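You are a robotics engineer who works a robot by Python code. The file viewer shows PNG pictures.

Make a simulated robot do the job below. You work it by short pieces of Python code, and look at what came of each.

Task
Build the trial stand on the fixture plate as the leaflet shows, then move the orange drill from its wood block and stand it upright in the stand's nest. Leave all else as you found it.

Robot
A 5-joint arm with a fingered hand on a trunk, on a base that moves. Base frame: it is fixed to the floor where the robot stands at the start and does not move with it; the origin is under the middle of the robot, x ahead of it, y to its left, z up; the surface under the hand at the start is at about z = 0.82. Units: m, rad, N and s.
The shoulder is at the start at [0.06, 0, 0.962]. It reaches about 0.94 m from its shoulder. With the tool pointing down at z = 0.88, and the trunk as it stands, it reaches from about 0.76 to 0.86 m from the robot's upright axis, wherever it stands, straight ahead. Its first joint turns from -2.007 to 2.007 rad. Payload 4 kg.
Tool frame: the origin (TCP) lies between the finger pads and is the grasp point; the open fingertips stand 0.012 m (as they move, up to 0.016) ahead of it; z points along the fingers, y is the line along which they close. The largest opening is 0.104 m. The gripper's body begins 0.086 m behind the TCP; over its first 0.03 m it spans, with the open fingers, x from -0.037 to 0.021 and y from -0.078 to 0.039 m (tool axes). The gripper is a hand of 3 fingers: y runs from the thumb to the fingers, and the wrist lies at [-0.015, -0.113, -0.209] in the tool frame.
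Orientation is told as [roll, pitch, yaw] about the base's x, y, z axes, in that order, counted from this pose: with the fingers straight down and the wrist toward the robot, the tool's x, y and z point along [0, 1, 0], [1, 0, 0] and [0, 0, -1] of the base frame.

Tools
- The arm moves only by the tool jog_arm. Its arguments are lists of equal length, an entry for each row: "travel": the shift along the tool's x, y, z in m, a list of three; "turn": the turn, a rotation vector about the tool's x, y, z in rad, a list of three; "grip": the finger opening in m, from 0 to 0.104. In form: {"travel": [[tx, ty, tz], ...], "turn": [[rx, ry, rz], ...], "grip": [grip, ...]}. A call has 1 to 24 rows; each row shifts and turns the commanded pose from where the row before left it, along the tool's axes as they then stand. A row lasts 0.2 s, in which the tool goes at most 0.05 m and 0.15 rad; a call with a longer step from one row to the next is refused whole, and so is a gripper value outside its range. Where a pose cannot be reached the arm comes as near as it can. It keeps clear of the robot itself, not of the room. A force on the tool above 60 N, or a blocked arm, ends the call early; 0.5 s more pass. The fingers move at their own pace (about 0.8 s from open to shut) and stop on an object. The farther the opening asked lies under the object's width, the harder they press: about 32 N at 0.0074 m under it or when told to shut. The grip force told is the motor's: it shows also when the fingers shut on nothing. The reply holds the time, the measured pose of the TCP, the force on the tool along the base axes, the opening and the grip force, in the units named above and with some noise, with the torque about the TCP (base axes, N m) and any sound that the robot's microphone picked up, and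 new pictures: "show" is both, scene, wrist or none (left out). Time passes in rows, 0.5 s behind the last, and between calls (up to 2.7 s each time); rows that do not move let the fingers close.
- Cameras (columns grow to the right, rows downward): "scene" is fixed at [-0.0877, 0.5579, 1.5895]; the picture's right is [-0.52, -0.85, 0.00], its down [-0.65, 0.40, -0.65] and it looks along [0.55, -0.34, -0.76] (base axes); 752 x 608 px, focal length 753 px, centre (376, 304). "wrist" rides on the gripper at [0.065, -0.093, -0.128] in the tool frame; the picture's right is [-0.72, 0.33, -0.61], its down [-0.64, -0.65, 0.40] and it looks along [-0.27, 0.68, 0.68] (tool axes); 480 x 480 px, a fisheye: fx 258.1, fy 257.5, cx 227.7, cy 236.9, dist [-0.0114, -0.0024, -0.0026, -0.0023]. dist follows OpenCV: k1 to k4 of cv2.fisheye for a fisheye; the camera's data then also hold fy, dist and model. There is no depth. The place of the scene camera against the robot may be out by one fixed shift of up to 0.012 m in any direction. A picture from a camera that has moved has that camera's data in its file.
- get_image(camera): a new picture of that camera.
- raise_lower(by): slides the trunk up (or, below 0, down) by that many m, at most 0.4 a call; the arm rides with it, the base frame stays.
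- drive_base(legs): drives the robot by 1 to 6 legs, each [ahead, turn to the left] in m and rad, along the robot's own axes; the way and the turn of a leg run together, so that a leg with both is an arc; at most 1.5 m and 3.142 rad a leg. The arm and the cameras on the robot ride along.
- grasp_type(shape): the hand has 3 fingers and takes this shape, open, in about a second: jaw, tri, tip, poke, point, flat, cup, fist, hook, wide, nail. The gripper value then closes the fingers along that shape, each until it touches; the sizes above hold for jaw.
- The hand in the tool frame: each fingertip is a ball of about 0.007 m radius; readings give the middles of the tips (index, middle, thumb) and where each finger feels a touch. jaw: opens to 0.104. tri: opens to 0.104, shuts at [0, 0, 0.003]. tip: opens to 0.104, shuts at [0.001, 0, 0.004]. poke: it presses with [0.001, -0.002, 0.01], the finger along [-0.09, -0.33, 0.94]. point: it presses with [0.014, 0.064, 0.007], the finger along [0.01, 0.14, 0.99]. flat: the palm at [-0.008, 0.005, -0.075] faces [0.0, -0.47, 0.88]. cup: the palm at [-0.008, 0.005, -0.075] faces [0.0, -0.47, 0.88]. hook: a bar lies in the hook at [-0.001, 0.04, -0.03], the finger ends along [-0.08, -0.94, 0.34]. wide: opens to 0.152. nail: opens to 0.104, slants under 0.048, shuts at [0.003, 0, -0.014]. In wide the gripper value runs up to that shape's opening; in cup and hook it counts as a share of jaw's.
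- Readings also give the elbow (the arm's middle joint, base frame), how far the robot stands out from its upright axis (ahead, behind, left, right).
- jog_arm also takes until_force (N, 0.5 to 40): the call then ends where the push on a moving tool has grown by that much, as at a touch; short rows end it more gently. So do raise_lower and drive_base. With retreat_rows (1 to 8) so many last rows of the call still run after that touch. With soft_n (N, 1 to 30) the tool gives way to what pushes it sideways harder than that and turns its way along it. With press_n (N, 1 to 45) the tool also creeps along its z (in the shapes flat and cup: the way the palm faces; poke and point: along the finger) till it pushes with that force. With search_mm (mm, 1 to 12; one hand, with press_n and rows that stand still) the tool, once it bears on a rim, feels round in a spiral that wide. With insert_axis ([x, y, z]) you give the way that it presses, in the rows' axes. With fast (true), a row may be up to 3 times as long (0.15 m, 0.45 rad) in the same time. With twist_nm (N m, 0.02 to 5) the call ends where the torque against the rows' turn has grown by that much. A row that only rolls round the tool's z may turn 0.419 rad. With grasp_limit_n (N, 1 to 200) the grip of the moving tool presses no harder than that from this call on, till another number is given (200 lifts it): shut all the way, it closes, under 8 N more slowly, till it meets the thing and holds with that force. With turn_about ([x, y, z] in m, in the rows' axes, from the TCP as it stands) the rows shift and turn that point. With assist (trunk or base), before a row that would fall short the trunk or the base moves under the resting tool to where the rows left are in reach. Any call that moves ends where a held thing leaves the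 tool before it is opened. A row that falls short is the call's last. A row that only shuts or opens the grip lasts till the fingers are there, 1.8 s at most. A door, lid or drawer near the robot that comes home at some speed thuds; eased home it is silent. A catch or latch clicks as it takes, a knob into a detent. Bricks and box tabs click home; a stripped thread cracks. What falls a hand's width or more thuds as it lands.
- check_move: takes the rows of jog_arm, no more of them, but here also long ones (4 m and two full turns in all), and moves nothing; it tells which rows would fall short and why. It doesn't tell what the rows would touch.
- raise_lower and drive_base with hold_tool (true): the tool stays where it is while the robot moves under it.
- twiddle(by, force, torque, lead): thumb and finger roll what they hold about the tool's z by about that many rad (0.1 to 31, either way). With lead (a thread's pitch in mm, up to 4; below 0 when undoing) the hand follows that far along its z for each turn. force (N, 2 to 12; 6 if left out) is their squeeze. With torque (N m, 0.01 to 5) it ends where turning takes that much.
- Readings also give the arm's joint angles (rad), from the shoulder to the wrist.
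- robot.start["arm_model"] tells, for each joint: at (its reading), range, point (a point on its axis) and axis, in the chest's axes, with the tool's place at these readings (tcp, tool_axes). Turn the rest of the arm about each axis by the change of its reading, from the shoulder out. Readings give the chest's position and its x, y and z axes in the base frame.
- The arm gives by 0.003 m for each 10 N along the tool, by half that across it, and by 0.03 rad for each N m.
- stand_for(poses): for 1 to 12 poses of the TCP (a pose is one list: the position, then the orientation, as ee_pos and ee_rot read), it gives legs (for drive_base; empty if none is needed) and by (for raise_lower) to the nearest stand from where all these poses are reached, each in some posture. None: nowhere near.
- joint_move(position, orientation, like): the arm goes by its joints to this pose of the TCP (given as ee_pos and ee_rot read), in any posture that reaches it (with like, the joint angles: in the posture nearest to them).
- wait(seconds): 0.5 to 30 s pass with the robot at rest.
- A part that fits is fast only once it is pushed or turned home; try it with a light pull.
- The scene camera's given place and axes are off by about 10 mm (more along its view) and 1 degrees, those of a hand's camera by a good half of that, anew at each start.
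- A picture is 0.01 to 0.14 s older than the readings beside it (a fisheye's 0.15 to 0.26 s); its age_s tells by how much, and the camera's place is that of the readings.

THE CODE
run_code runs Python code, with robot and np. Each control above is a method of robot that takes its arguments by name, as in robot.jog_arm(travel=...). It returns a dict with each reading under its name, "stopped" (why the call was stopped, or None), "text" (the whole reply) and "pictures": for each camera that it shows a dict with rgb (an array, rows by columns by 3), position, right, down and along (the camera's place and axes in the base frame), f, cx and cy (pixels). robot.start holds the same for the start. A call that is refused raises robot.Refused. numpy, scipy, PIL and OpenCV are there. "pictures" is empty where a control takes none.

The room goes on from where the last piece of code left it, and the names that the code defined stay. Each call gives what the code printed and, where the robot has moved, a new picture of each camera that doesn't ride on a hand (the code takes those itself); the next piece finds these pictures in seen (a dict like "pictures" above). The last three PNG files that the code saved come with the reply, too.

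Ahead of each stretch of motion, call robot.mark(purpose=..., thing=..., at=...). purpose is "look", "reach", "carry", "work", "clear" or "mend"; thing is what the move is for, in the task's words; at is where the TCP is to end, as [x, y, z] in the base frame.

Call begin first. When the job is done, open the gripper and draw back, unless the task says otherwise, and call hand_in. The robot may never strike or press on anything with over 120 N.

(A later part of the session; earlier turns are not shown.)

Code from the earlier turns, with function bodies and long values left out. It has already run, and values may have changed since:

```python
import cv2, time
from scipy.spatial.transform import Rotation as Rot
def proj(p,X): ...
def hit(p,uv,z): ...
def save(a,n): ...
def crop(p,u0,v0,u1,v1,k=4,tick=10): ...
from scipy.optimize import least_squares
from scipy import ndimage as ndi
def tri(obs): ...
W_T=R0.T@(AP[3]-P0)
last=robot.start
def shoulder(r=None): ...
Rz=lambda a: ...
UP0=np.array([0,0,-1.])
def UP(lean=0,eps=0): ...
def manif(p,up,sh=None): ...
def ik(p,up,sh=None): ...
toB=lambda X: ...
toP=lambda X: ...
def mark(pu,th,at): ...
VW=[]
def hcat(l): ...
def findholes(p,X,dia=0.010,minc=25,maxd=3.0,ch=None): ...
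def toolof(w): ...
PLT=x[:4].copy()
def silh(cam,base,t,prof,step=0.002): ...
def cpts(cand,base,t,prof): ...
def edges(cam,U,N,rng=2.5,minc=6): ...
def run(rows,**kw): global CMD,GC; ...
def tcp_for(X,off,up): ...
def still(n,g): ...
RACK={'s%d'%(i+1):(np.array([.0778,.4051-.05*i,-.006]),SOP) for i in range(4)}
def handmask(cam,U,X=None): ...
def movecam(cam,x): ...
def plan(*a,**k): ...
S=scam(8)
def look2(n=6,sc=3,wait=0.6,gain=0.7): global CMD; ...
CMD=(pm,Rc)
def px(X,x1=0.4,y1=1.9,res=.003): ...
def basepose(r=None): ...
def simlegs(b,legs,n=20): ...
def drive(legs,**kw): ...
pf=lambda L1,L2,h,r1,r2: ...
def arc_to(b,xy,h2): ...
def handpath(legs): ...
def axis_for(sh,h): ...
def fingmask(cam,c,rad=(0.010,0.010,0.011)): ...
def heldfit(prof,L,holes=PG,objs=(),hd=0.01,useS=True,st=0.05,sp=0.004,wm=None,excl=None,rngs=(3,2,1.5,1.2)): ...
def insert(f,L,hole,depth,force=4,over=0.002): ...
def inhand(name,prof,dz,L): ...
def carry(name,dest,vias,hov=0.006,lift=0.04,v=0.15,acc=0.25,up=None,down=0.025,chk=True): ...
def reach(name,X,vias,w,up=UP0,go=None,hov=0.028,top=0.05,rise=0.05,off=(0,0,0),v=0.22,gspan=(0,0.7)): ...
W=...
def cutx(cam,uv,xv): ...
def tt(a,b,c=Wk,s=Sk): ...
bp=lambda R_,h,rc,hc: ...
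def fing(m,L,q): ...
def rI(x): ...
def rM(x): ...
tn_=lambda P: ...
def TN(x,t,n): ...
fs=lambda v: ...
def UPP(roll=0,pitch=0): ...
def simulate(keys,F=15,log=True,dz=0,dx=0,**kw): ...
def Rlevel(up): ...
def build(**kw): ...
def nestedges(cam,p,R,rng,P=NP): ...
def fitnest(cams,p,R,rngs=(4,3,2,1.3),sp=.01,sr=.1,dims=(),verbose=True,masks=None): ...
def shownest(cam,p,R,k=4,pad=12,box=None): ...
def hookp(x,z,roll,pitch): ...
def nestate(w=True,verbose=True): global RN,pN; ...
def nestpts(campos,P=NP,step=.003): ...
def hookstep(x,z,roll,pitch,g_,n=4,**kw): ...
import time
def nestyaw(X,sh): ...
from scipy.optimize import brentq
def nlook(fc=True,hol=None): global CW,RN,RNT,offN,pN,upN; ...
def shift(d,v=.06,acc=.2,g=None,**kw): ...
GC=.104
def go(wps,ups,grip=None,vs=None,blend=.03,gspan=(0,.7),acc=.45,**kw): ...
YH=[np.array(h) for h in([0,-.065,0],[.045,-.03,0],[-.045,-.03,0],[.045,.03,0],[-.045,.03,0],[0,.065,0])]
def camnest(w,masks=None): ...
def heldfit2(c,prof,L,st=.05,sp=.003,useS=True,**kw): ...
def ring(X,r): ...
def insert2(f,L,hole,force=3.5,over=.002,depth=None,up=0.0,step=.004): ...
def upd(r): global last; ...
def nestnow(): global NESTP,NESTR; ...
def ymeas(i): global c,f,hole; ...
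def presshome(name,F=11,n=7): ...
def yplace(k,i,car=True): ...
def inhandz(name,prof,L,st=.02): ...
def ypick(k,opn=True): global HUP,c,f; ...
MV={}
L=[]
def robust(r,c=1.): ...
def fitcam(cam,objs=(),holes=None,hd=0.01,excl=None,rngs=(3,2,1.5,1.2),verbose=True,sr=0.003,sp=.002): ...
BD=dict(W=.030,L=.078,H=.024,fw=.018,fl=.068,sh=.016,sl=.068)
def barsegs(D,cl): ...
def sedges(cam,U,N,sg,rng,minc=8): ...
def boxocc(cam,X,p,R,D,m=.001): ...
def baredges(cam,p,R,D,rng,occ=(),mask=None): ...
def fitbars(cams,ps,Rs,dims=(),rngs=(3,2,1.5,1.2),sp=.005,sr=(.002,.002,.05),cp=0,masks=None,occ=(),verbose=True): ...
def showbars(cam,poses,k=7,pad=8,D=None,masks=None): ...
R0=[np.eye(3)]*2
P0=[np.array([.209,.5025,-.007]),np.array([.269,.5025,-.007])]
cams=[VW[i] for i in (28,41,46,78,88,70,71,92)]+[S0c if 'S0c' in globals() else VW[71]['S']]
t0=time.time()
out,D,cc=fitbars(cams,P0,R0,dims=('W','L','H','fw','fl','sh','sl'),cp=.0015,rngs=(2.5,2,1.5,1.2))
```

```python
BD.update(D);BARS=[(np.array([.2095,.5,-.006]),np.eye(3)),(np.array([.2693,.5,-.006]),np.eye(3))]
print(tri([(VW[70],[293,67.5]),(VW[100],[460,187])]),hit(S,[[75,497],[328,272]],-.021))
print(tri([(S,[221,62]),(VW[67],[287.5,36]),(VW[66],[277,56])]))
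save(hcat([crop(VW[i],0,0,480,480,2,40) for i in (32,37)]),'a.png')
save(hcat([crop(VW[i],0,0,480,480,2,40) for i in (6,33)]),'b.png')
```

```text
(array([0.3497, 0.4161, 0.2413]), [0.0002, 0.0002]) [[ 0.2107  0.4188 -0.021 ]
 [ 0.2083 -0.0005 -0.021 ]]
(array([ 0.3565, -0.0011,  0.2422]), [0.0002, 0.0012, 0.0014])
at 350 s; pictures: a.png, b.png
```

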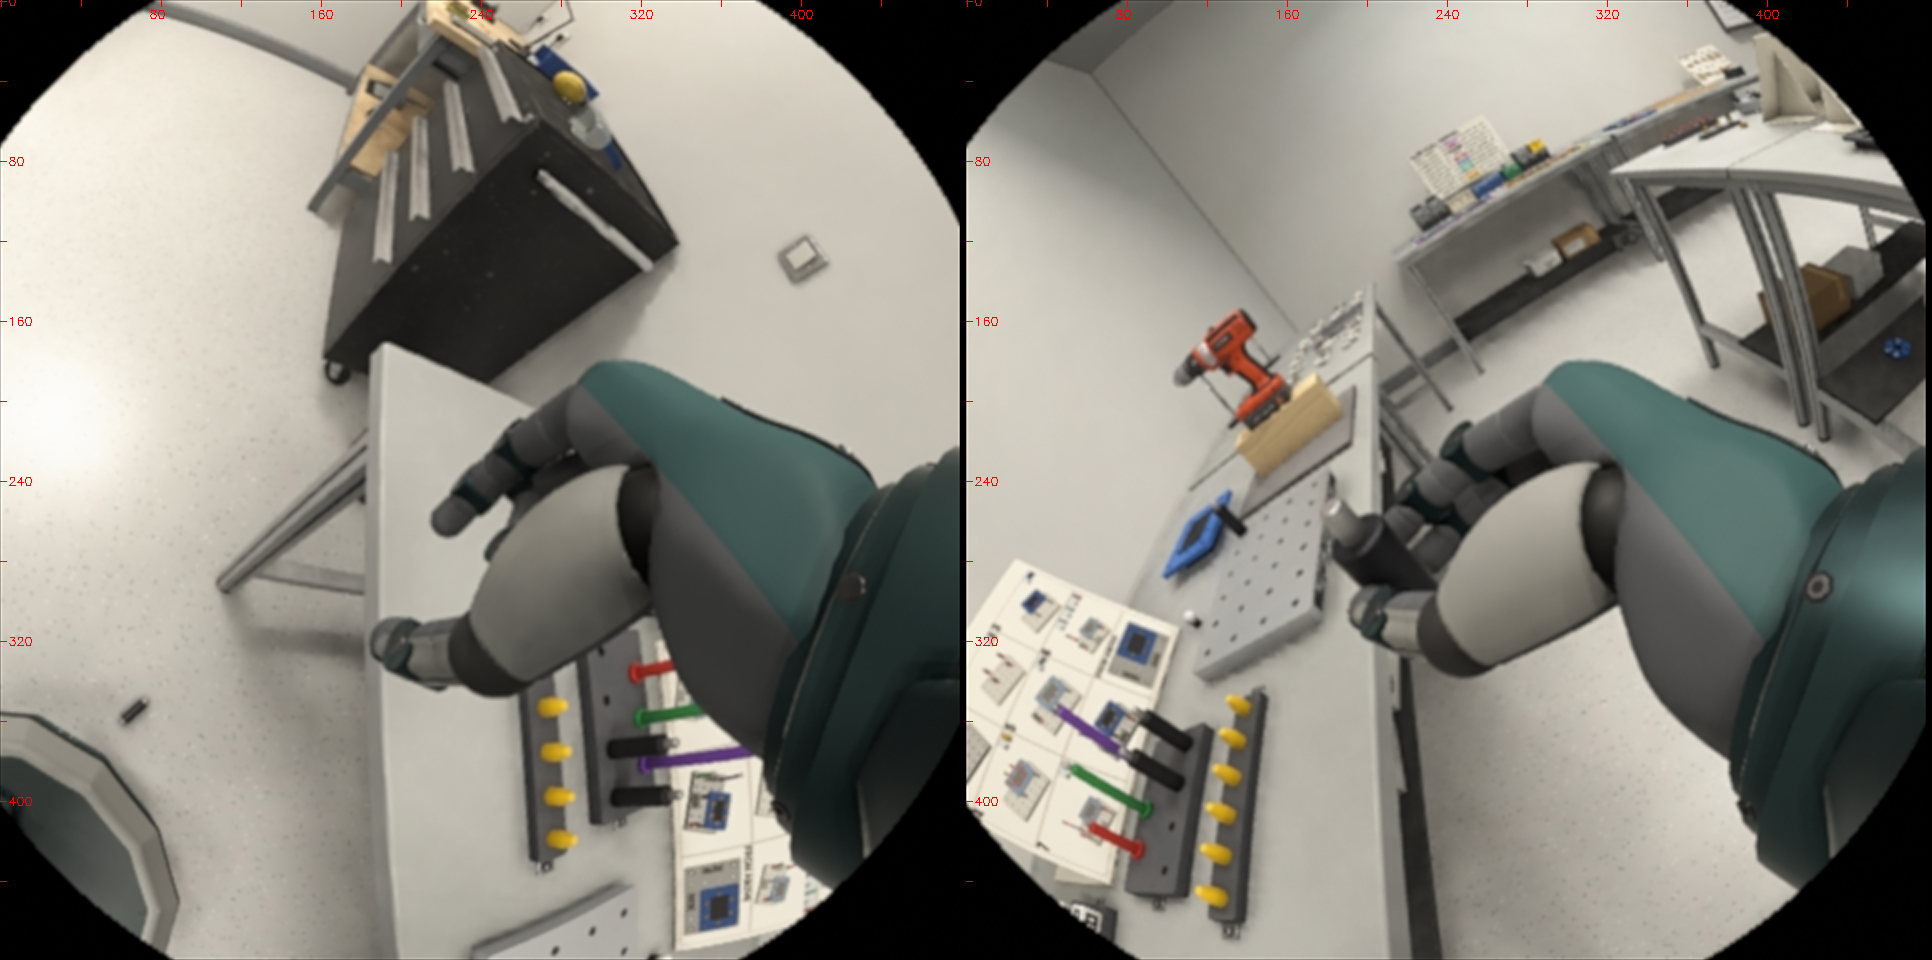

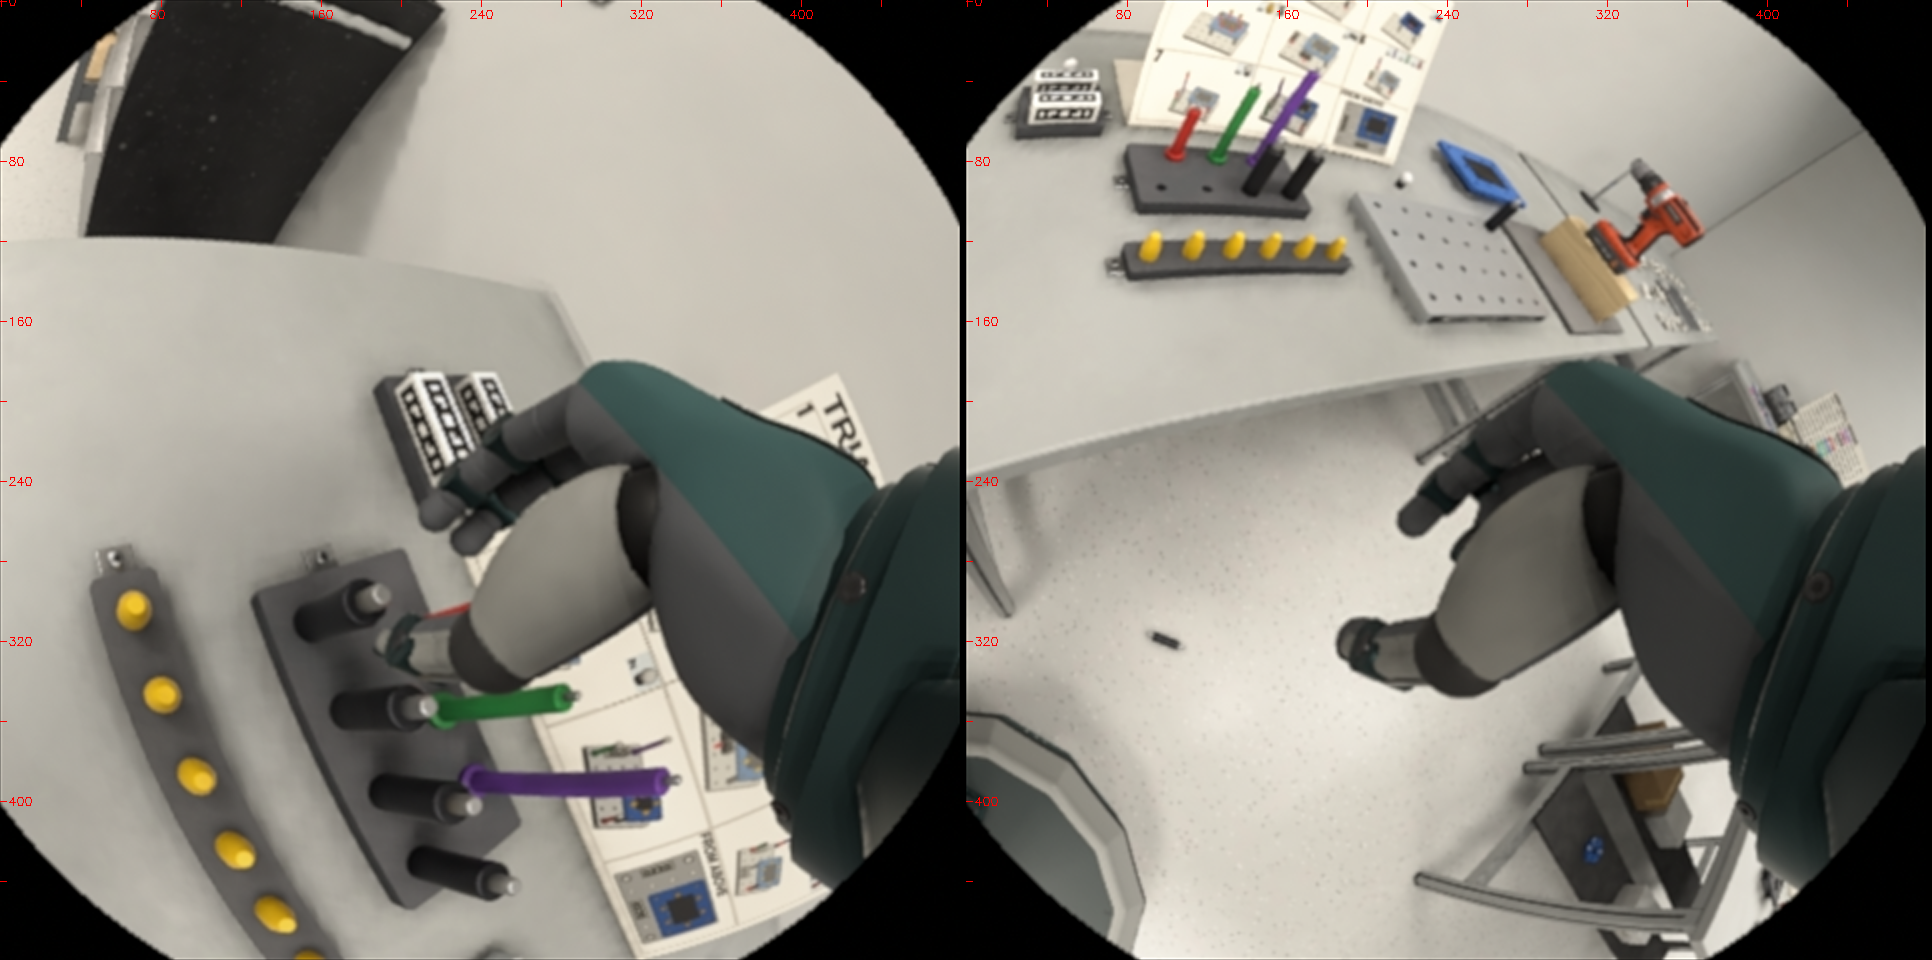

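```python
print(hit(VW[32],[[162,178],[168,192]],-.76),hit(VW[32],[[168,192]],-.8445),tri([(VW[32],[339,121]),(VW[6],[222,6])]),tri([(VW[32],[192,171]),(VW[32],[192,171.1])])[0]*0)
save(hcat([crop(VW[i],0,0,480,480,2,40) for i in (54,49)]),'a.png')
save(hcat([crop(VW[i],0,0,480,480,2,40) for i in (10,73)]),'b.png')
```

```text
[[ 0.074   1.3178 -0.76  ]
 [ 0.1204  1.2349 -0.76  ]] [[ 0.1581  1.3056 -0.8445]] (array([0.5354, 1.3062, 0.1179]), [0.0016, 0.0016]) [-0.  0.  0.]
at 350 s; pictures: a.png, b.png
```

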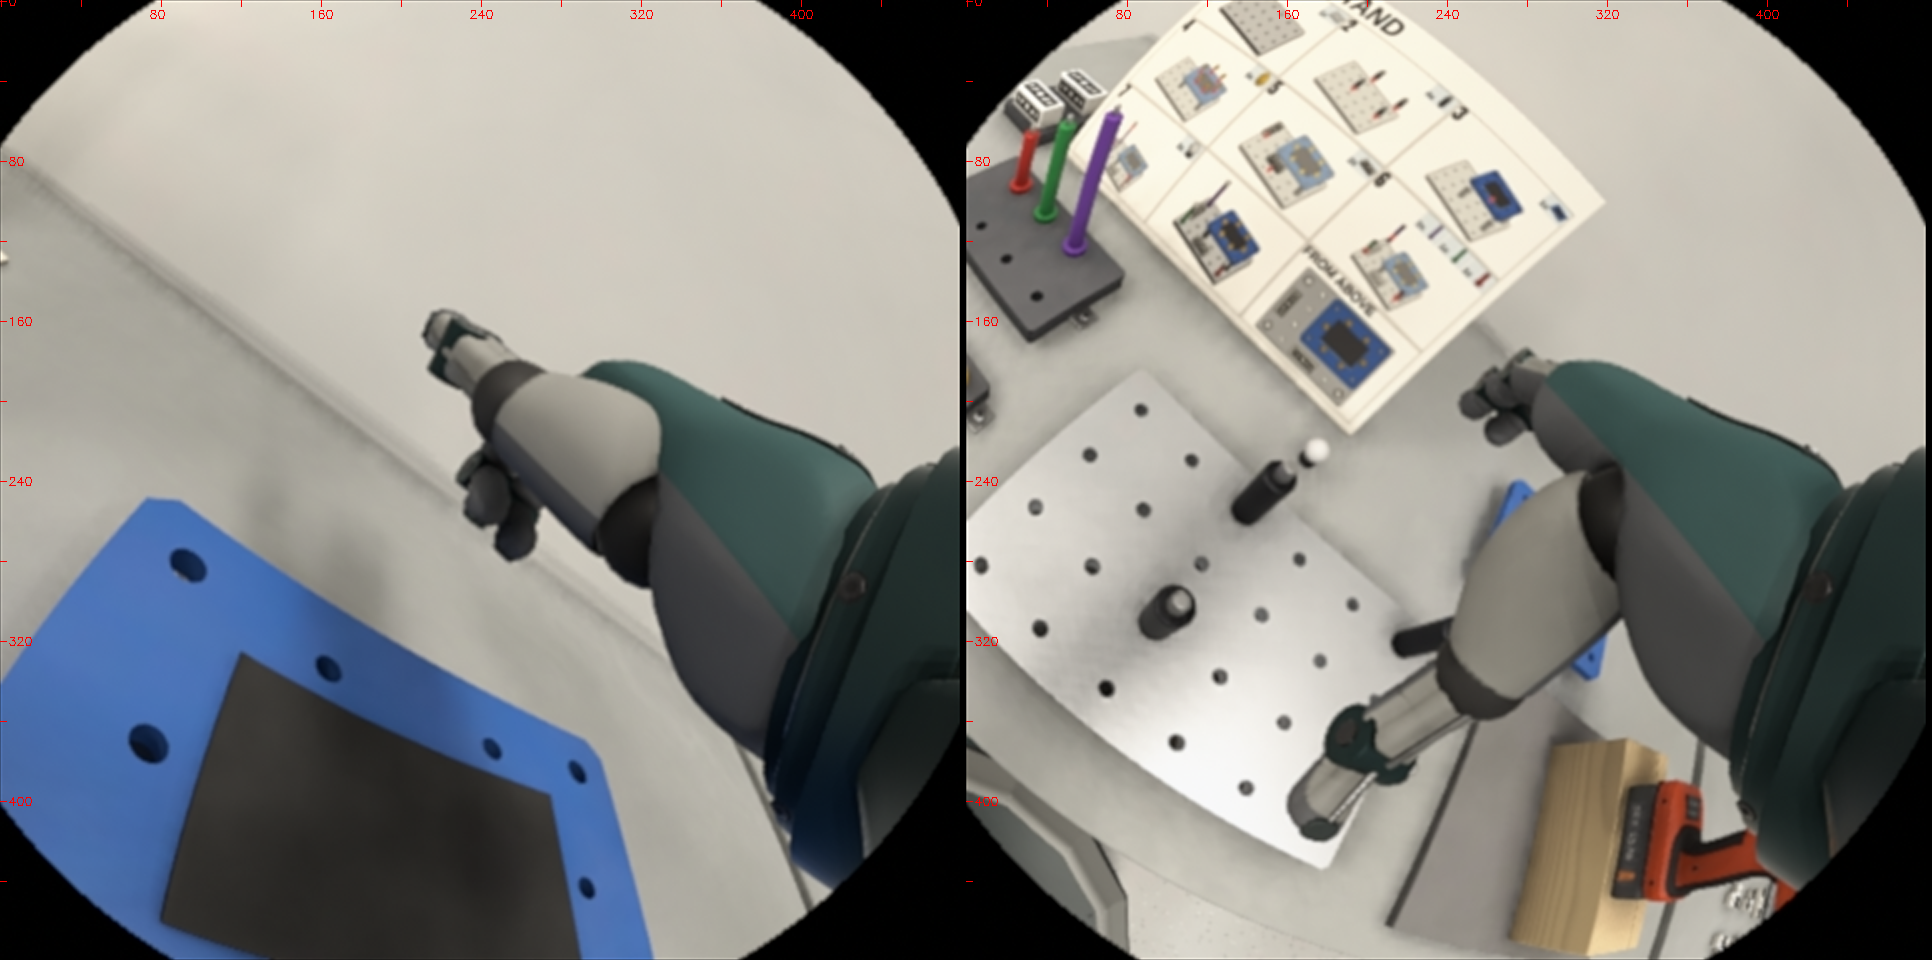

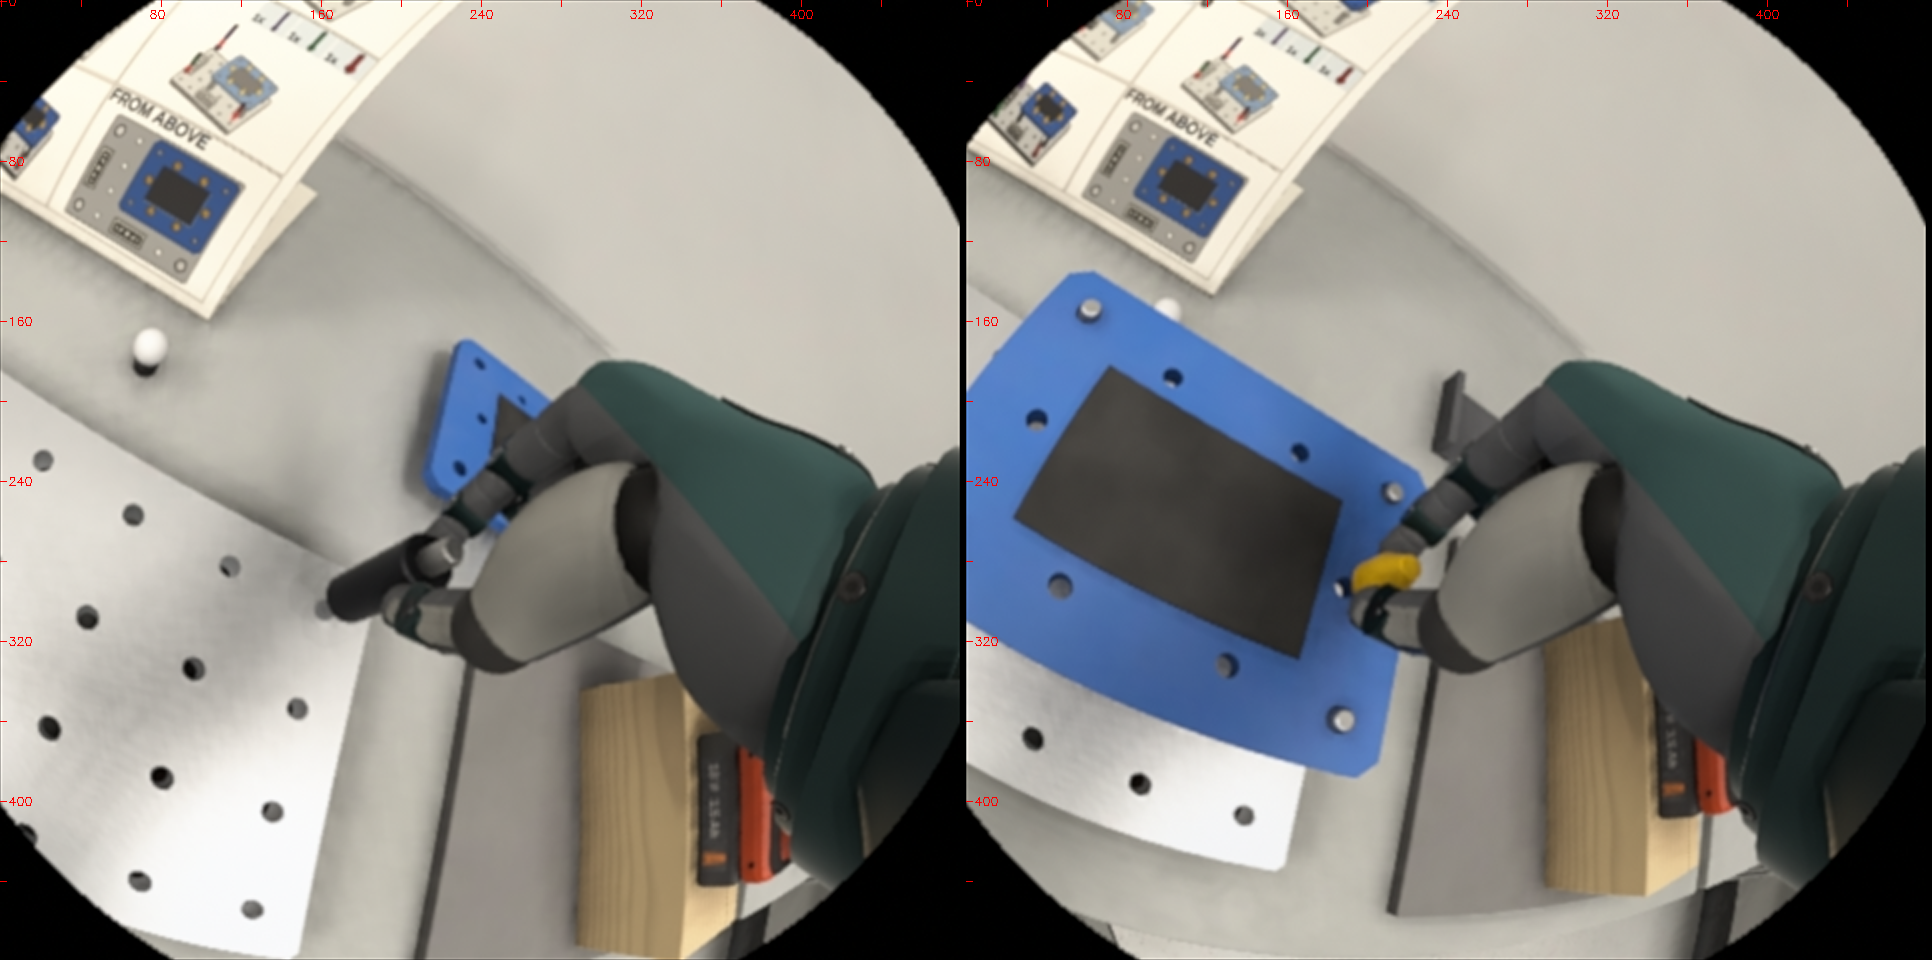

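```python
def chain(a,b,r0,r1,n):return [np.r_[np.array(a)+(np.array(b)-np.array(a))*t,r0+(r1-r0)*t] for t in np.linspace(0,1,n)]
def fing(x0,m,L1,L2,tip):
    m3=np.array([x0,*m]);d=np.array(tip)[1:]-m;D=min(np.linalg.norm(d),L1+L2-1e-5);a=np.arccos(np.clip((L1**2+D**2-L2**2)/(2*L1*D),-1,1));th=np.arctan2(d[1],d[0])-a
    pip=np.r_[(x0+tip[0])/2,m+L1*np.array([np.cos(th),np.sin(th)])];u=np.array(tip)-pip;dip=pip+u*.66+np.array([0,u[2],-u[1]])/np.linalg.norm(u)*.004
    return chain(m3,pip,.011,.0095,6)+chain(pip,dip,.0095,.009,4)+chain(dip,tip,.009,.007,3)
def handsph(tips):
    T=np.array(tips);S_=fing(.012,np.array([.0337,-.0741]),.0429,.0385,T[0])+fing(-.010,np.array([.0388,-.0742]),.0475,.0425,T[1])
    mc=np.array([.002,-.036+T[2][1]*.3,-.042]);ip=T[2]+(mc-T[2])*.4+[0,-.004,.003]
    S_+=chain([.006,-.03,-.088],mc,.018,.013,5)+chain(mc,ip,.012,.01,4)+chain(ip,T[2],.01,.007,3)
    for x in(-.02,-.008,.004):
        for t,n,r_ in((.02,-.015,.016),(0,-.017,.018),(-.025,-.02,.021),(-.05,-.024,.024),(-.075,-.028,.028)):S_.append(np.r_[TN(x,t,n),r_])
    S_+=[[-.015,-.071,-.153,.04],[-.015,-.092,-.181,.044],[-.015,-.113,-.209,.05],[.069,-.102,-.142,.022],[.04,-.09,-.15,.015]]
    return np.array(S_)
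def jawtips(w):return [[.006,w/2+.007,.004],[-.011,w/2+.007,.004],[0,-w/2-.008,.003]]
def tiptips(w):return [[.0005,w/2+.007,.004],[-.009,-.003,-.052],[0,-w/2-.008,.003]]
def sdbox(P,c,h,R=np.eye(3)):q=abs((P-c)@R)-h;return np.linalg.norm(np.maximum(q,0),axis=1)+np.minimum(q.max(1),0)
def sdcyl(P,b,r_,h):q=np.c_[np.hypot(P[:,0]-b[0],P[:,1]-b[1])-r_,abs(P[:,2]-b[2]-h/2)-h/2];return np.linalg.norm(np.maximum(q,0),axis=1)+np.minimum(q.max(1),0)
OB={'table':lambda P:sdbox(P,[.177,-.3,-.04],[.343,.99,.019]),'plate':lambda P:sdbox(P,[0,0,-.01],[.11,.16,.01]),
 'leaflet':lambda P:sdbox(P,[.282,.209,.1105],[.002,.21,.15],Rot.from_euler('y',28.3,degrees=True).as_matrix()),'leafbase':lambda P:sdbox(P,[.29,.209,-.019],[.08,.21,.002]),
 'nest':lambda P:sdbox(P,[.025,-.05,.065],[.071,.096,.0055]),'standoffs':lambda P:np.min([sdcyl(P,[x,y,0],.011,.074) for x in(.075,-.025) for y in(.025,-.125)],0),
 'ypins':lambda P:np.min([sdcyl(P,h+[.025,-.05,.07],.008,.023) for h in YH],0),'mrack':lambda P:sdbox(P,[.2395,.5,-.0135],[.055,.05,.0075]),
 'prack':lambda P:sdbox(P,[.104,.33,-.0135],[.05,.1,.0075]),'red':lambda P:sdcyl(P,[.1326,.38,-.006],.007,.069),'green':lambda P:sdcyl(P,[.1326,.33,-.006],.007,.102),'purple':lambda P:sdcyl(P,[.1326,.28,-.006],.007,.137),
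 'barA':lambda P:sdbox(P,[.2095,.5,.006],[.014,.0375,.012]),'barB':lambda P:sdbox(P,[.2693,.5,.006],[.014,.0375,.012]),
 'ball1':lambda P:sdcyl(P,[.1593,.0135,-.021],.009,.028),'ball2':lambda P:sdcyl(P,[.333,.495,-.021],.009,.028),'wall':lambda P:.52-P[:,0],
 'block':lambda P:sdbox(P,[-.002,-.384,.03],[.1,.043,.041],Rz(.163)),'drill':lambda P:sdbox(P,[.01,-.385,.18],[.125,.04,.11],Rz(.163))}
def armsph(p,R,tips,sh):
    H_=handsph(tips);P=H_[:,:3]@R.T+p;r_=H_[:,3];w=p+R@W_T;d=w-sh;rr=np.hypot(d[0],d[1]);D=min(np.hypot(rr,d[2]),.6979);L1,L2=.3414,.3566
    el=np.arctan2(d[2],rr)+np.arccos((L1**2+D**2-L2**2)/(2*L1*D));e=sh+L1*np.r_[np.cos(el)*d[:2]/rr,np.sin(el)]
    A=np.array(chain(w,e,.045,.06,10)+chain(e,sh,.06,.065,8));return np.array([toP(q) for q in np.vstack([P,A[:,:3]])]),np.r_[r_,A[:,3]]
def clear(p,up,tips,sh=None,skip=(),lim=.04):
    sh=shoulder() if sh is None else sh;P,r_=armsph(p,manif(p,up,sh),tips,sh);o={}
    for k,fn in OB.items():
        if k in skip:continue
        d=fn(P)-r_;j=d.argmin()
        if d[j]<lim:o[k]=(round(d[j]*1e3),int(j))
    return o
P,r_=armsph(*toolof(W['raw']),last['fingertips'],shoulder());o=crop(S,380,80,752,360,4,40)
for q,rr in zip(P,r_):
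    u=(proj(S,q)-[380,80]+.5)*4;cv2.circle(o,(int(u[0]),int(u[1])),int(4*rr*S['f']/((q-S['position'])@S['along'])),(255,255,0),1)
save(o,'a.png')
def tcp_sh(X,off,up,sh):
    Xb=toB(X);p=Xb.copy()
    for i in range(5):p=Xb-manif(p,up,sh)@np.array(off)
    return p
def tyaw(p,up,sh):R=Rz(PLT[3]).T@manif(p,up,sh);return np.degrees(np.arctan2(R[1,1],R[0,1]))
GJ=np.array([0,0,.0035])
for beta in(30,36,42):
  for s_ in (0,.01):
    up=UP(beta);X=np.array([.2095,.5+s_,-.006+.0165]);shf=lambda y,x=-.42:toB([x,y,.1168])
    y=brentq(lambda y:tyaw(tcp_sh(X,GJ,up,shf(y)),up,shf(y)),-.3,.4);p=tcp_sh(X,GJ,up,shf(y));print(beta,s_,'pick shY',round(y,3),ik(p,up,shf(y)),clear(p,up,jawtips(.042),shf(y)))
    X=np.array([s_,.125,.0165]);y=brentq(lambda y:tyaw(tcp_sh(X,GJ,up,shf(y,-.48)),up,shf(y,-.48))+90,.4,1.2);p=tcp_sh(X,GJ,up,shf(y,-.48));print('   place shY',round(y,3),ik(p+[0,0,.05],up,shf(y,-.48)),clear(p+[0,0,.02],up,jawtips(.042),shf(y,-.48)))
```

```text
30 0 pick shY 0.038 {'D': np.float64(0.623), 'upper': np.float64(33.9), 'ok': True} {'table': (19, 25), 'leaflet': (12, 38), 'mrack': (4, 25), 'red': (39, 53), 'barA': (7, 12), 'barB': (-7, 21)}
   place shY 0.782 {'D': np.float64(0.664), 'upper': np.float64(29.3), 'ok': True} {'plate': (24, 25), 'nest': (15, 18), 'standoffs': (25, 18)}
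30 0.01 pick shY 0.048 {'D': np.float64(0.623), 'upper': np.float64(33.9), 'ok': True} {'table': (19, 25), 'leaflet': (21, 38), 'mrack': (4, 25), 'barA': (7, 12), 'barB': (-7, 21)}
   place shY 0.797 {'D': np.float64(0.682), 'upper': np.float64(23.2), 'ok': True} {'plate': (24, 25), 'nest': (15, 18), 'standoffs': (26, 18)}
36 0 pick shY -0.04 {'D': np.float64(0.657), 'upper': np.float64(25.2), 'ok': True} {'table': (18, 25), 'leaflet': (6, 38), 'mrack': (3, 25), 'red': (26, 53), 'green': (27, 54), 'barA': (7, 25), 'barB': (-8, 21)}
   place shY 0.678 {'D': np.float64(0.569), 'upper': np.float64(47.8), 'ok': True} {'plate': (23, 25), 'nest': (15, 18), 'standoffs': (25, 18)}
36 0.01 pick shY -0.03 {'D': np.float64(0.657), 'upper': np.float64(25.2), 'ok': True} {'table': (18, 25), 'leaflet': (14, 38), 'mrack': (3, 25), 'red': (28, 53), 'green': (33, 54), 'barA': (7, 25), 'barB': (-8, 21)}
   place shY 0.691 {'D': np.float64(0.585), 'upper': np.float64(45.1), 'ok': True} {'plate': (23, 25), 'nest': (15, 18), 'standoffs': (26, 18)}
42 0 pick shY -0.112 {'D': np.float64(0.691), 'upper': np.float64(11.6), 'ok': True} {'table': (17, 25), 'leaflet': (0, 38), 'mrack': (2, 25), 'red': (14, 53), 'green': (8, 54), 'purple': (24, 55), 'barA': (7, 12), 'barB': (-8, 21)}
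   place shY 0.606 {'D': np.float64(0.501), 'upper': np.float64(56.6), 'ok': True} {'plate': (22, 25), 'nest': (16, 18), 'standoffs': (25, 18)}
42 0.01 pick shY -0.102 {'D': np.float64(0.691), 'upper': np.float64(11.6), 'ok': True} {'table': (17, 25), 'leaflet': (8, 38), 'mrack': (2, 25), 'red': (14, 53), 'green': (14, 54), 'purple': (32, 55), 'barA': (7, 12), 'barB': (-8, 21)}
   place shY 0.617 {'D': np.float64(0.516), 'upper': np.float64(54.4), 'ok': True} {'plate': (22, 25), 'nest': (16, 18), 'standoffs': (25, 18)}
at 350 s; pictures: a.png
```

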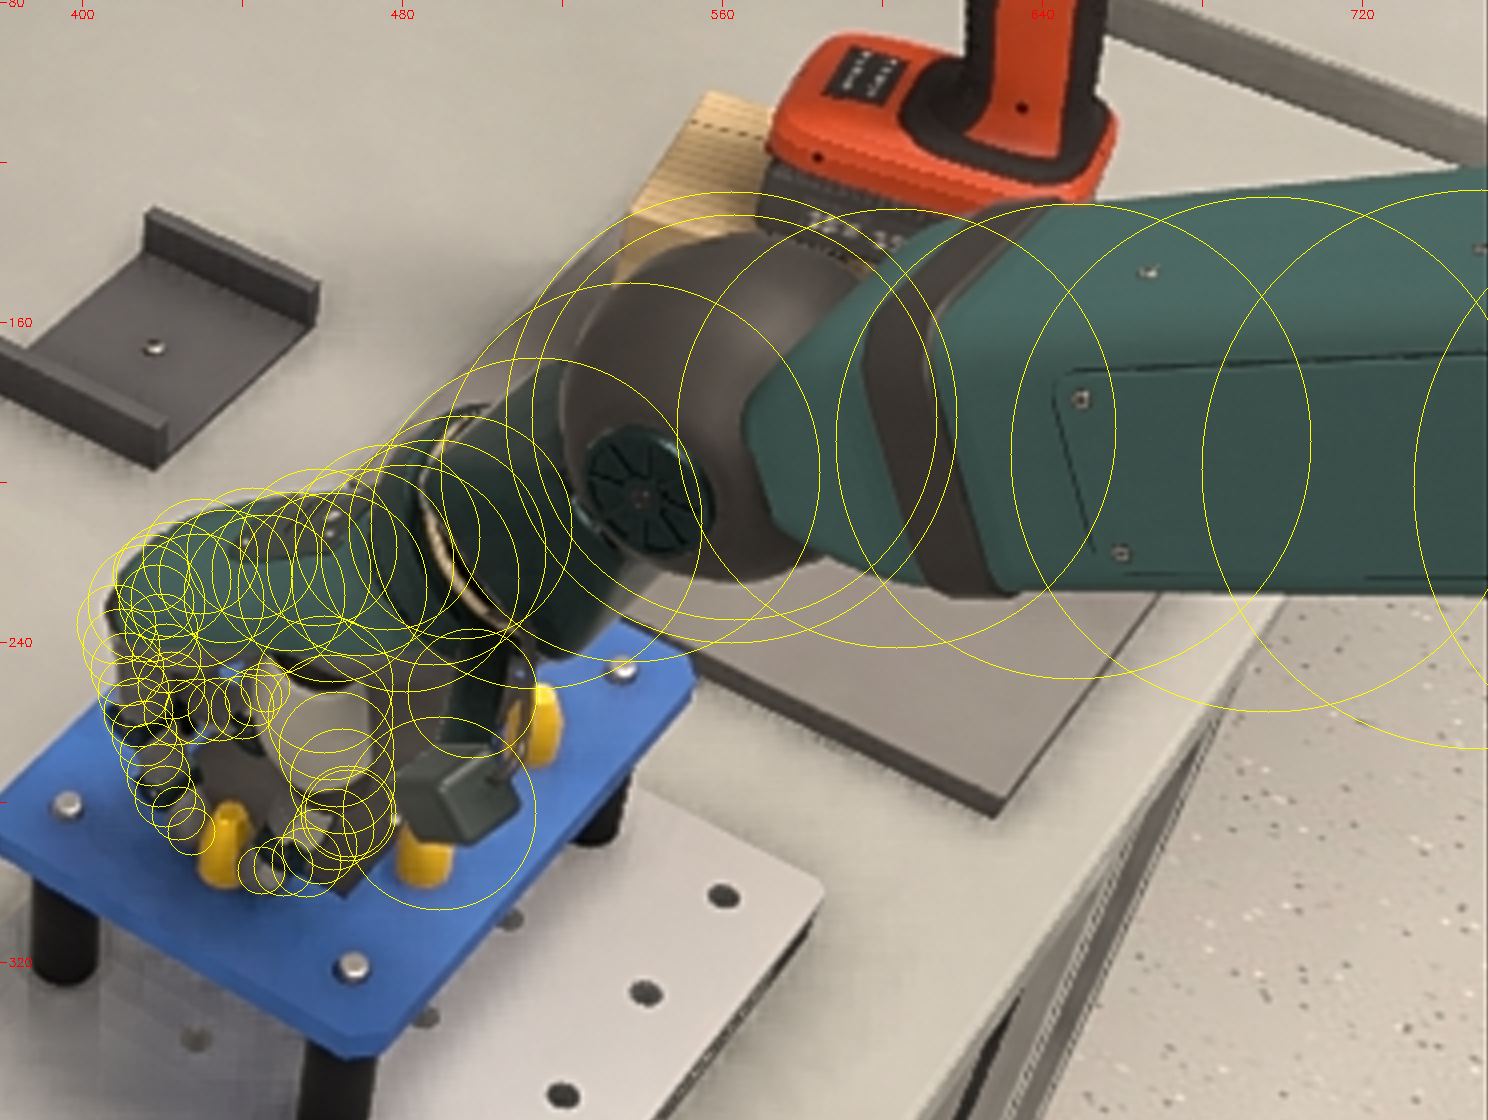

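```python
def pathclear(rows,tips,skip=(),lim=.04,sh=None,start=None):
    p,R=start or CMD;sh=shoulder() if sh is None else sh;o={}
    for i,(a,b,g_) in enumerate(zip(rows['travel'],rows['turn'],rows['grip'])):
        for h in(.5,1):
            P,r_=armsph(p+h*R@a,R@Rot.from_rotvec(h*np.array(b)).as_matrix(),tips(g_) if callable(tips) else tips,sh)
            for k,fn in OB.items():
                if k in skip:continue
                d=fn(P)-r_;j=d.argmin()
                if d[j]<lim and (k not in o or d[j]*1e3<o[k][0]):o[k]=(round(d[j]*1e3),int(j),i)
        p=p+R@a;R=R@Rot.from_rotvec(b).as_matrix()
    return o
XA=np.array([.2095,.505,-.006+.0175]);up=UP(33);shf=lambda y,x=-.42:toB([x,y,.1168])
yA=brentq(lambda y:tyaw(tcp_sh(XA,GJ,up,shf(y)),up,shf(y)),-.3,.4);p=tcp_sh(XA,GJ,up,shf(yA));print(yA,ik(p,up,shf(yA)),clear(p+Rz(PLT[3])@[-.002,0,0],up,tiptips(.037),shf(yA)))
b=basepose()
def onearc(b,shxy):
    def fn(h):
        d=axis_for(shxy,h)-b[:2];return np.sin(np.arctan2(d[1],d[0])-(b[2]+h)/2)
    return fn
h=brentq(onearc(b,[-.42,yA]),-.6,.2);legs=arc_to(b,axis_for([-.42,yA],h),h);print(np.degrees(h),legs)
mark('clear','yellow pin',CMD[0]+[0,0,.05]);run(still(1,.03))
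mark('reach','marker bar',p)
go([CMD[0]+[0,0,.05],toB([-.03,.08,.2])],[UP0,UP(12)],.037,[.13,.2],blend=.02)
drive(legs[1:])
```

```text
0.003508541238143287 {'D': np.float64(0.64), 'upper': np.float64(29.9), 'ok': True} {'table': (25, 12), 'leaflet': (14, 38), 'mrack': (10, 12), 'red': (34, 53), 'barA': (2, 12), 'barB': (5, 9)}
-14.58861214276113 [[0, np.float64(-8.881784197001252e-16)], [np.float64(0.09575210644016251), np.float64(0.19107580202350682)]]
t 351.7 P [0.0263 0.0169 0.0832] up [ 0.    -0.003 -1.   ] F [ 0.  -0.2 -0.2] w 0.0297 0.1 stop None
   | mean force: [-0.45, 0.27, 0.02]
t 353.4 P [-0.028   0.0795  0.2004] up [ 0.208  0.006 -0.978] F [-0.5  0.2  0.4] w 0.0355 0.1 stop None
t 354.9 P [0.0468 0.1456 0.1999] up [ 0.206  0.002 -0.979] F [-0.1  0.3  0.3] w 0.0355 0.0 stop None
base [-0.4775  0.0182] -14.8 shoulder [-0.4195  0.0029  0.1177]
at 355 s; pictures: scene
```

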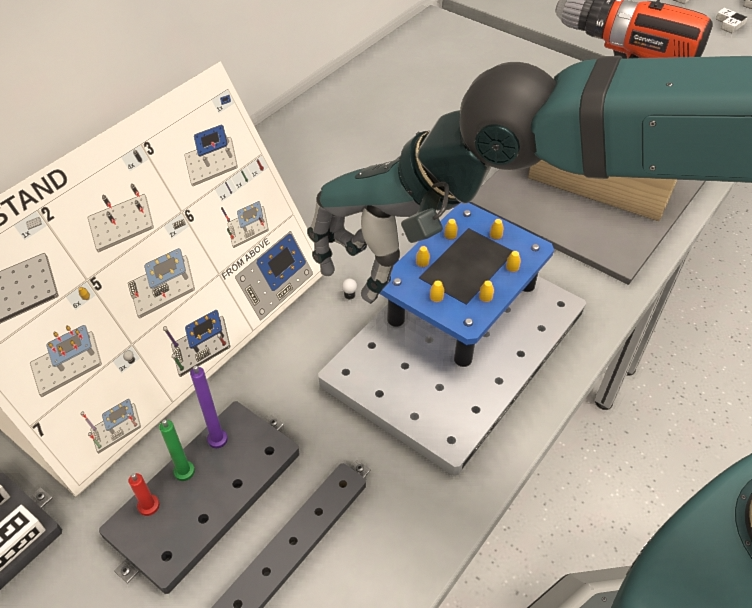

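```python
sh=shoulder()
bA=brentq(lambda b_:tyaw(tcp_sh(XA,GJ,UP(b_),sh),UP(b_),sh),20,45);upA=UP(bA);g=tcp_for(XA+[-.002,0,0],GJ,upA);print(bA)
rows=plan([toB([.15,.45,.17]),g+[0,0,.075],g+[0,0,.028]],.036,[upA,upA,upA],vs=[.22,.15,.07],blend=[.06,.02,0])
cl=pathclear(rows,tiptips);print(cl,robot.check_move(**rows)['text'].split('\n')[0])
assert min(v[0] for k,v in cl.items() if k!='barA')>10
run(rows);look2(6,3)
out,_,_=fitbars([W],[b_[0] for b_ in BARS],[b_[1] for b_ in BARS],sp=np.array([.004,.004,.002]),sr=(.003,.003,.02))
save(showbars(W,out,k=8,pad=30),'a.png');save(crop(W,0,0,480,480,2,40),'b.png')
```

```text
33.07767945556449
{'leaflet': (24, 38, 15), 'barA': (16, 12, 15), 'barB': (24, 11, 15), 'mrack': (38, 12, 15)} every row is in reach
t 358.5 P [0.2076 0.5014 0.0406] up [ 0.545  0.002 -0.838] F [ 0.4 -0.1 -0.2] w 0.0355 0.2 stop None
servo resid (tool) mm [-1.3  1.3 -0.4] rad [-0.003 -0.001 -0.001]
bar [ 0.2099  0.4997 -0.0096] deg [-0.04  0.01 -0.15] sd mm [0.53 0.31 0.89] [0.17 0.17 0.35] n [41]
bar [ 0.2702  0.4995 -0.009 ] deg [-0.03 -0.   -0.41] sd mm [0.87 0.34 1.08] [0.17 0.17 0.43] n [37]
med px 0.11 {} [0.34]
at 359 s; pictures: scene, a.png, b.png
```

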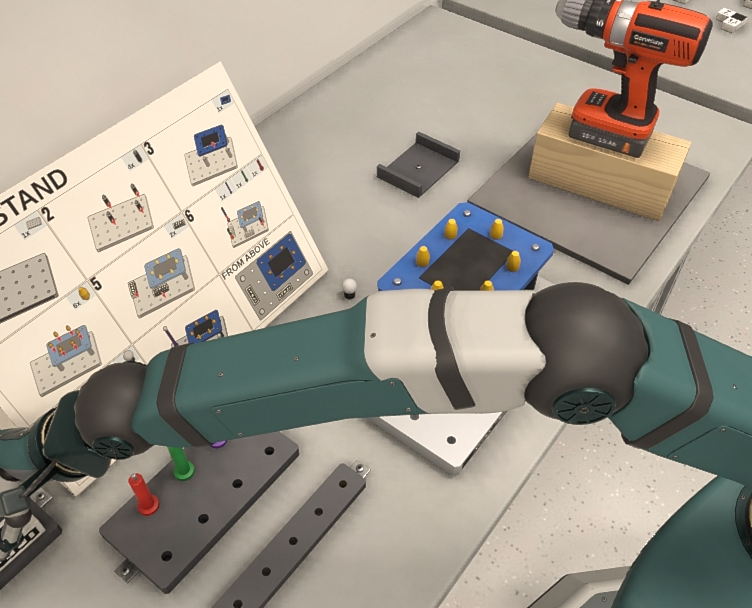

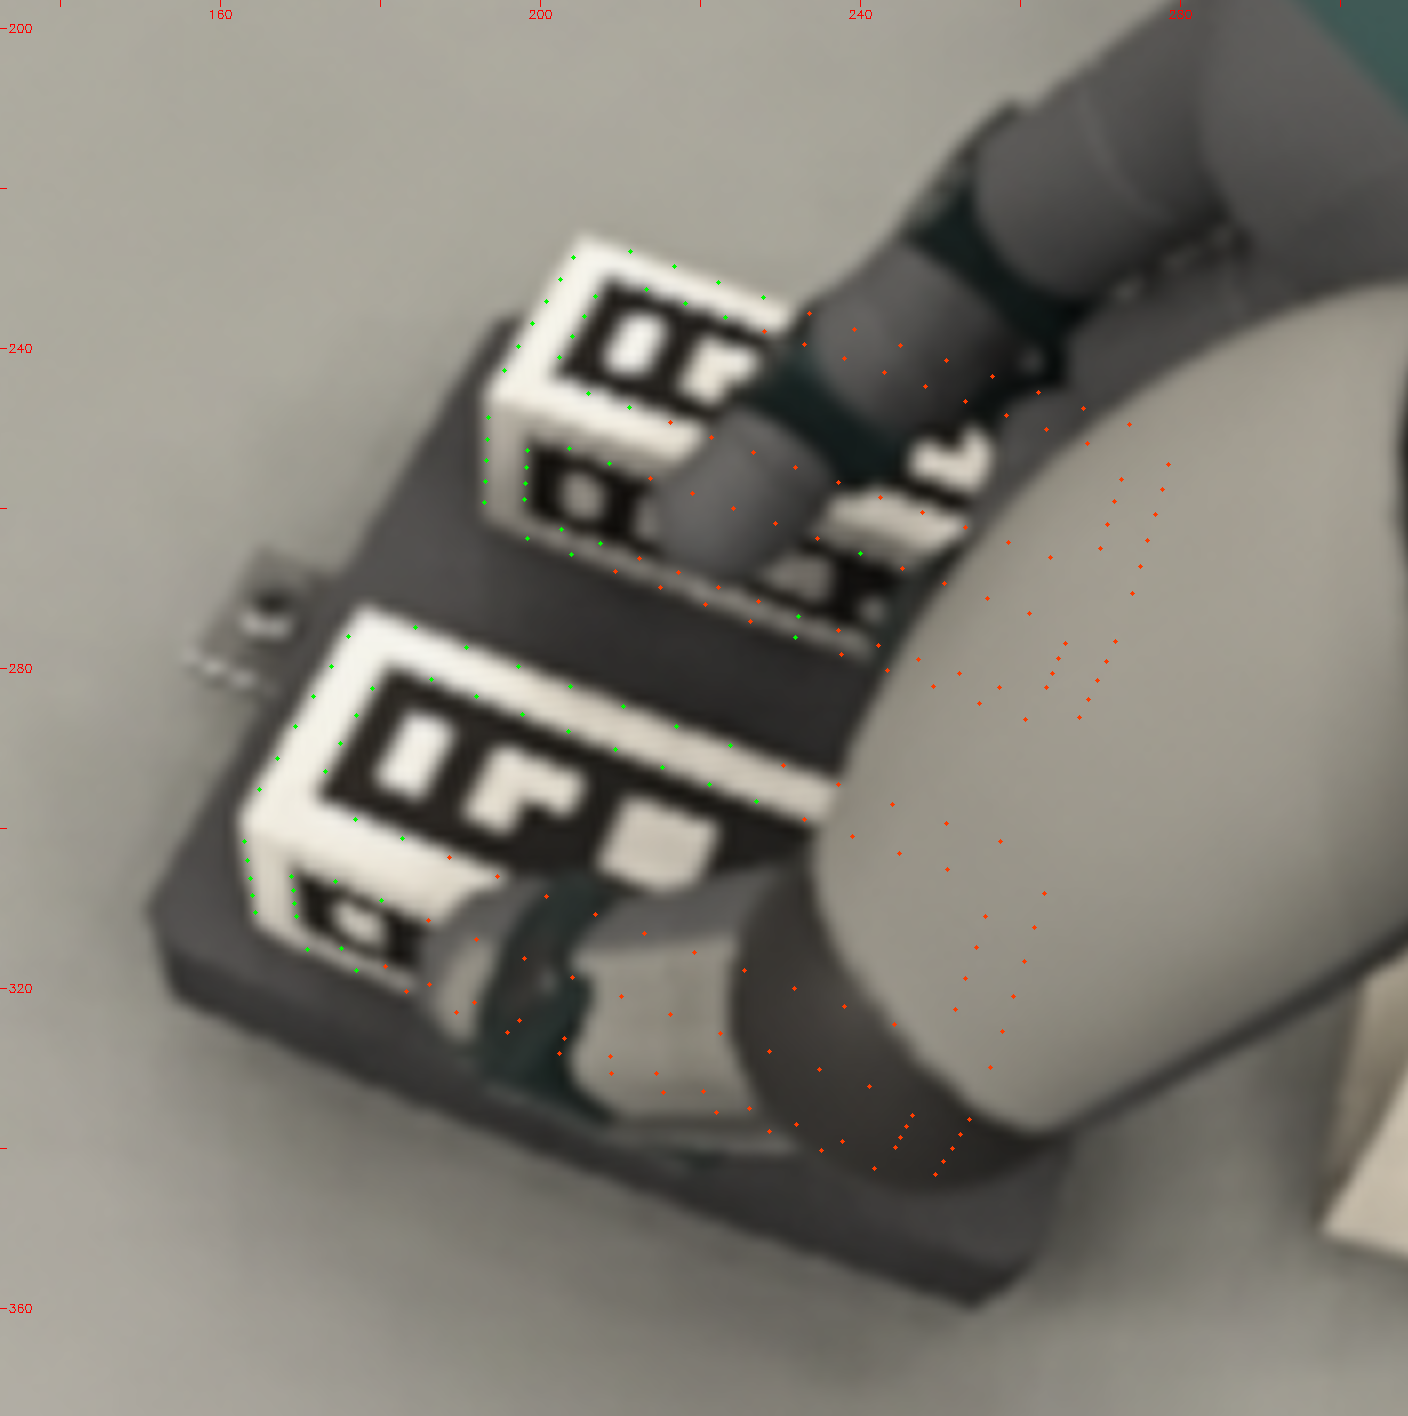

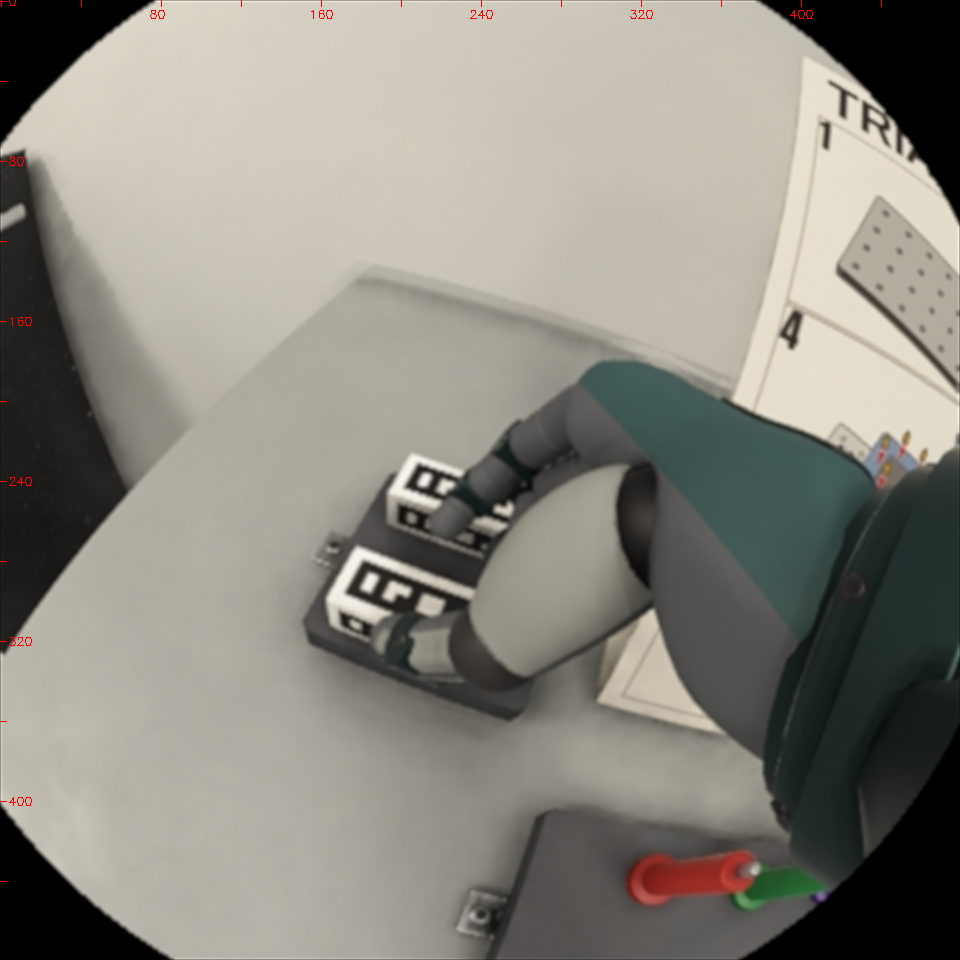

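```python
XAr=np.array([.2096-.0007,.504,-.009+.0175]);g=tcp_for(XAr,GJ,upA)
rows=plan([g*[1,1,0]+[0,0,CMD[0][2]-.008],g],GC,upA,v=.06,blend=.005);print(pathclear(rows,tiptips))
r=run(rows,until_force=5);assert not r['stopped']
run(still(1,0.0),grasp_limit_n=14)
look2(6,3,wait=.6);print(last['grip_force'],last['fingertips'],last['touch'])
out,_,_=fitbars([W],[o_[0] for o_ in out],[b_[1] for b_ in BARS],sp=np.array([.002,.002,.002]),sr=(.01,.01,.02))
save(showbars(W,out,k=8,pad=30),'a.png')
```

```text
{'leaflet': (12, 38, 2), 'mrack': (7, 12, 2), 'barA': (3, 12, 1), 'barB': (4, 9, 2), 'table': (22, 12, 2), 'red': (31, 53, 2), 'green': (37, 54, 2)}
t 360.9 P [0.2098 0.5024 0.0123] up [ 0.545  0.002 -0.838] F [ 0.2  0.3 -0.4] w 0.0355 0.1 stop None
t 362.2 P [0.2096 0.5024 0.0123] up [ 0.546  0.002 -0.838] F [-0.4  0.7 -0.3] w 0.0237 14.4 stop None
   | mean force: [-0.12, 0.07, -0.12]
   | touch: [[0.0006, 0.0139, 0.0043], -, [-0.0003, -0.014, 0.003]]
servo resid (tool) mm [-0.3  1.8 -1.4] rad [-0.001 -0.    -0.002]
14.0 [[-0.0004, 0.0182, 0.004], [-0.0077, -0.0027, -0.0575], [0.0006, -0.0185, 0.003]] [[0.0001, 0.0135, 0.0033], None, [-0.0003, -0.0139, 0.0031]]
bar [ 0.2119  0.5011 -0.0089] deg [-0.07  0.94  0.74] sd mm [0.41 0.28 0.65] [0.45 0.34 0.38] n [43]
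bar [ 0.2712  0.501  -0.0092] deg [-0.1   0.34 -0.04] sd mm [0.79 0.32 0.76] [0.45 0.4  0.54] n [45]
med px 0.15 {} [0.4]
at 363 s; pictures: scene, a.png
```

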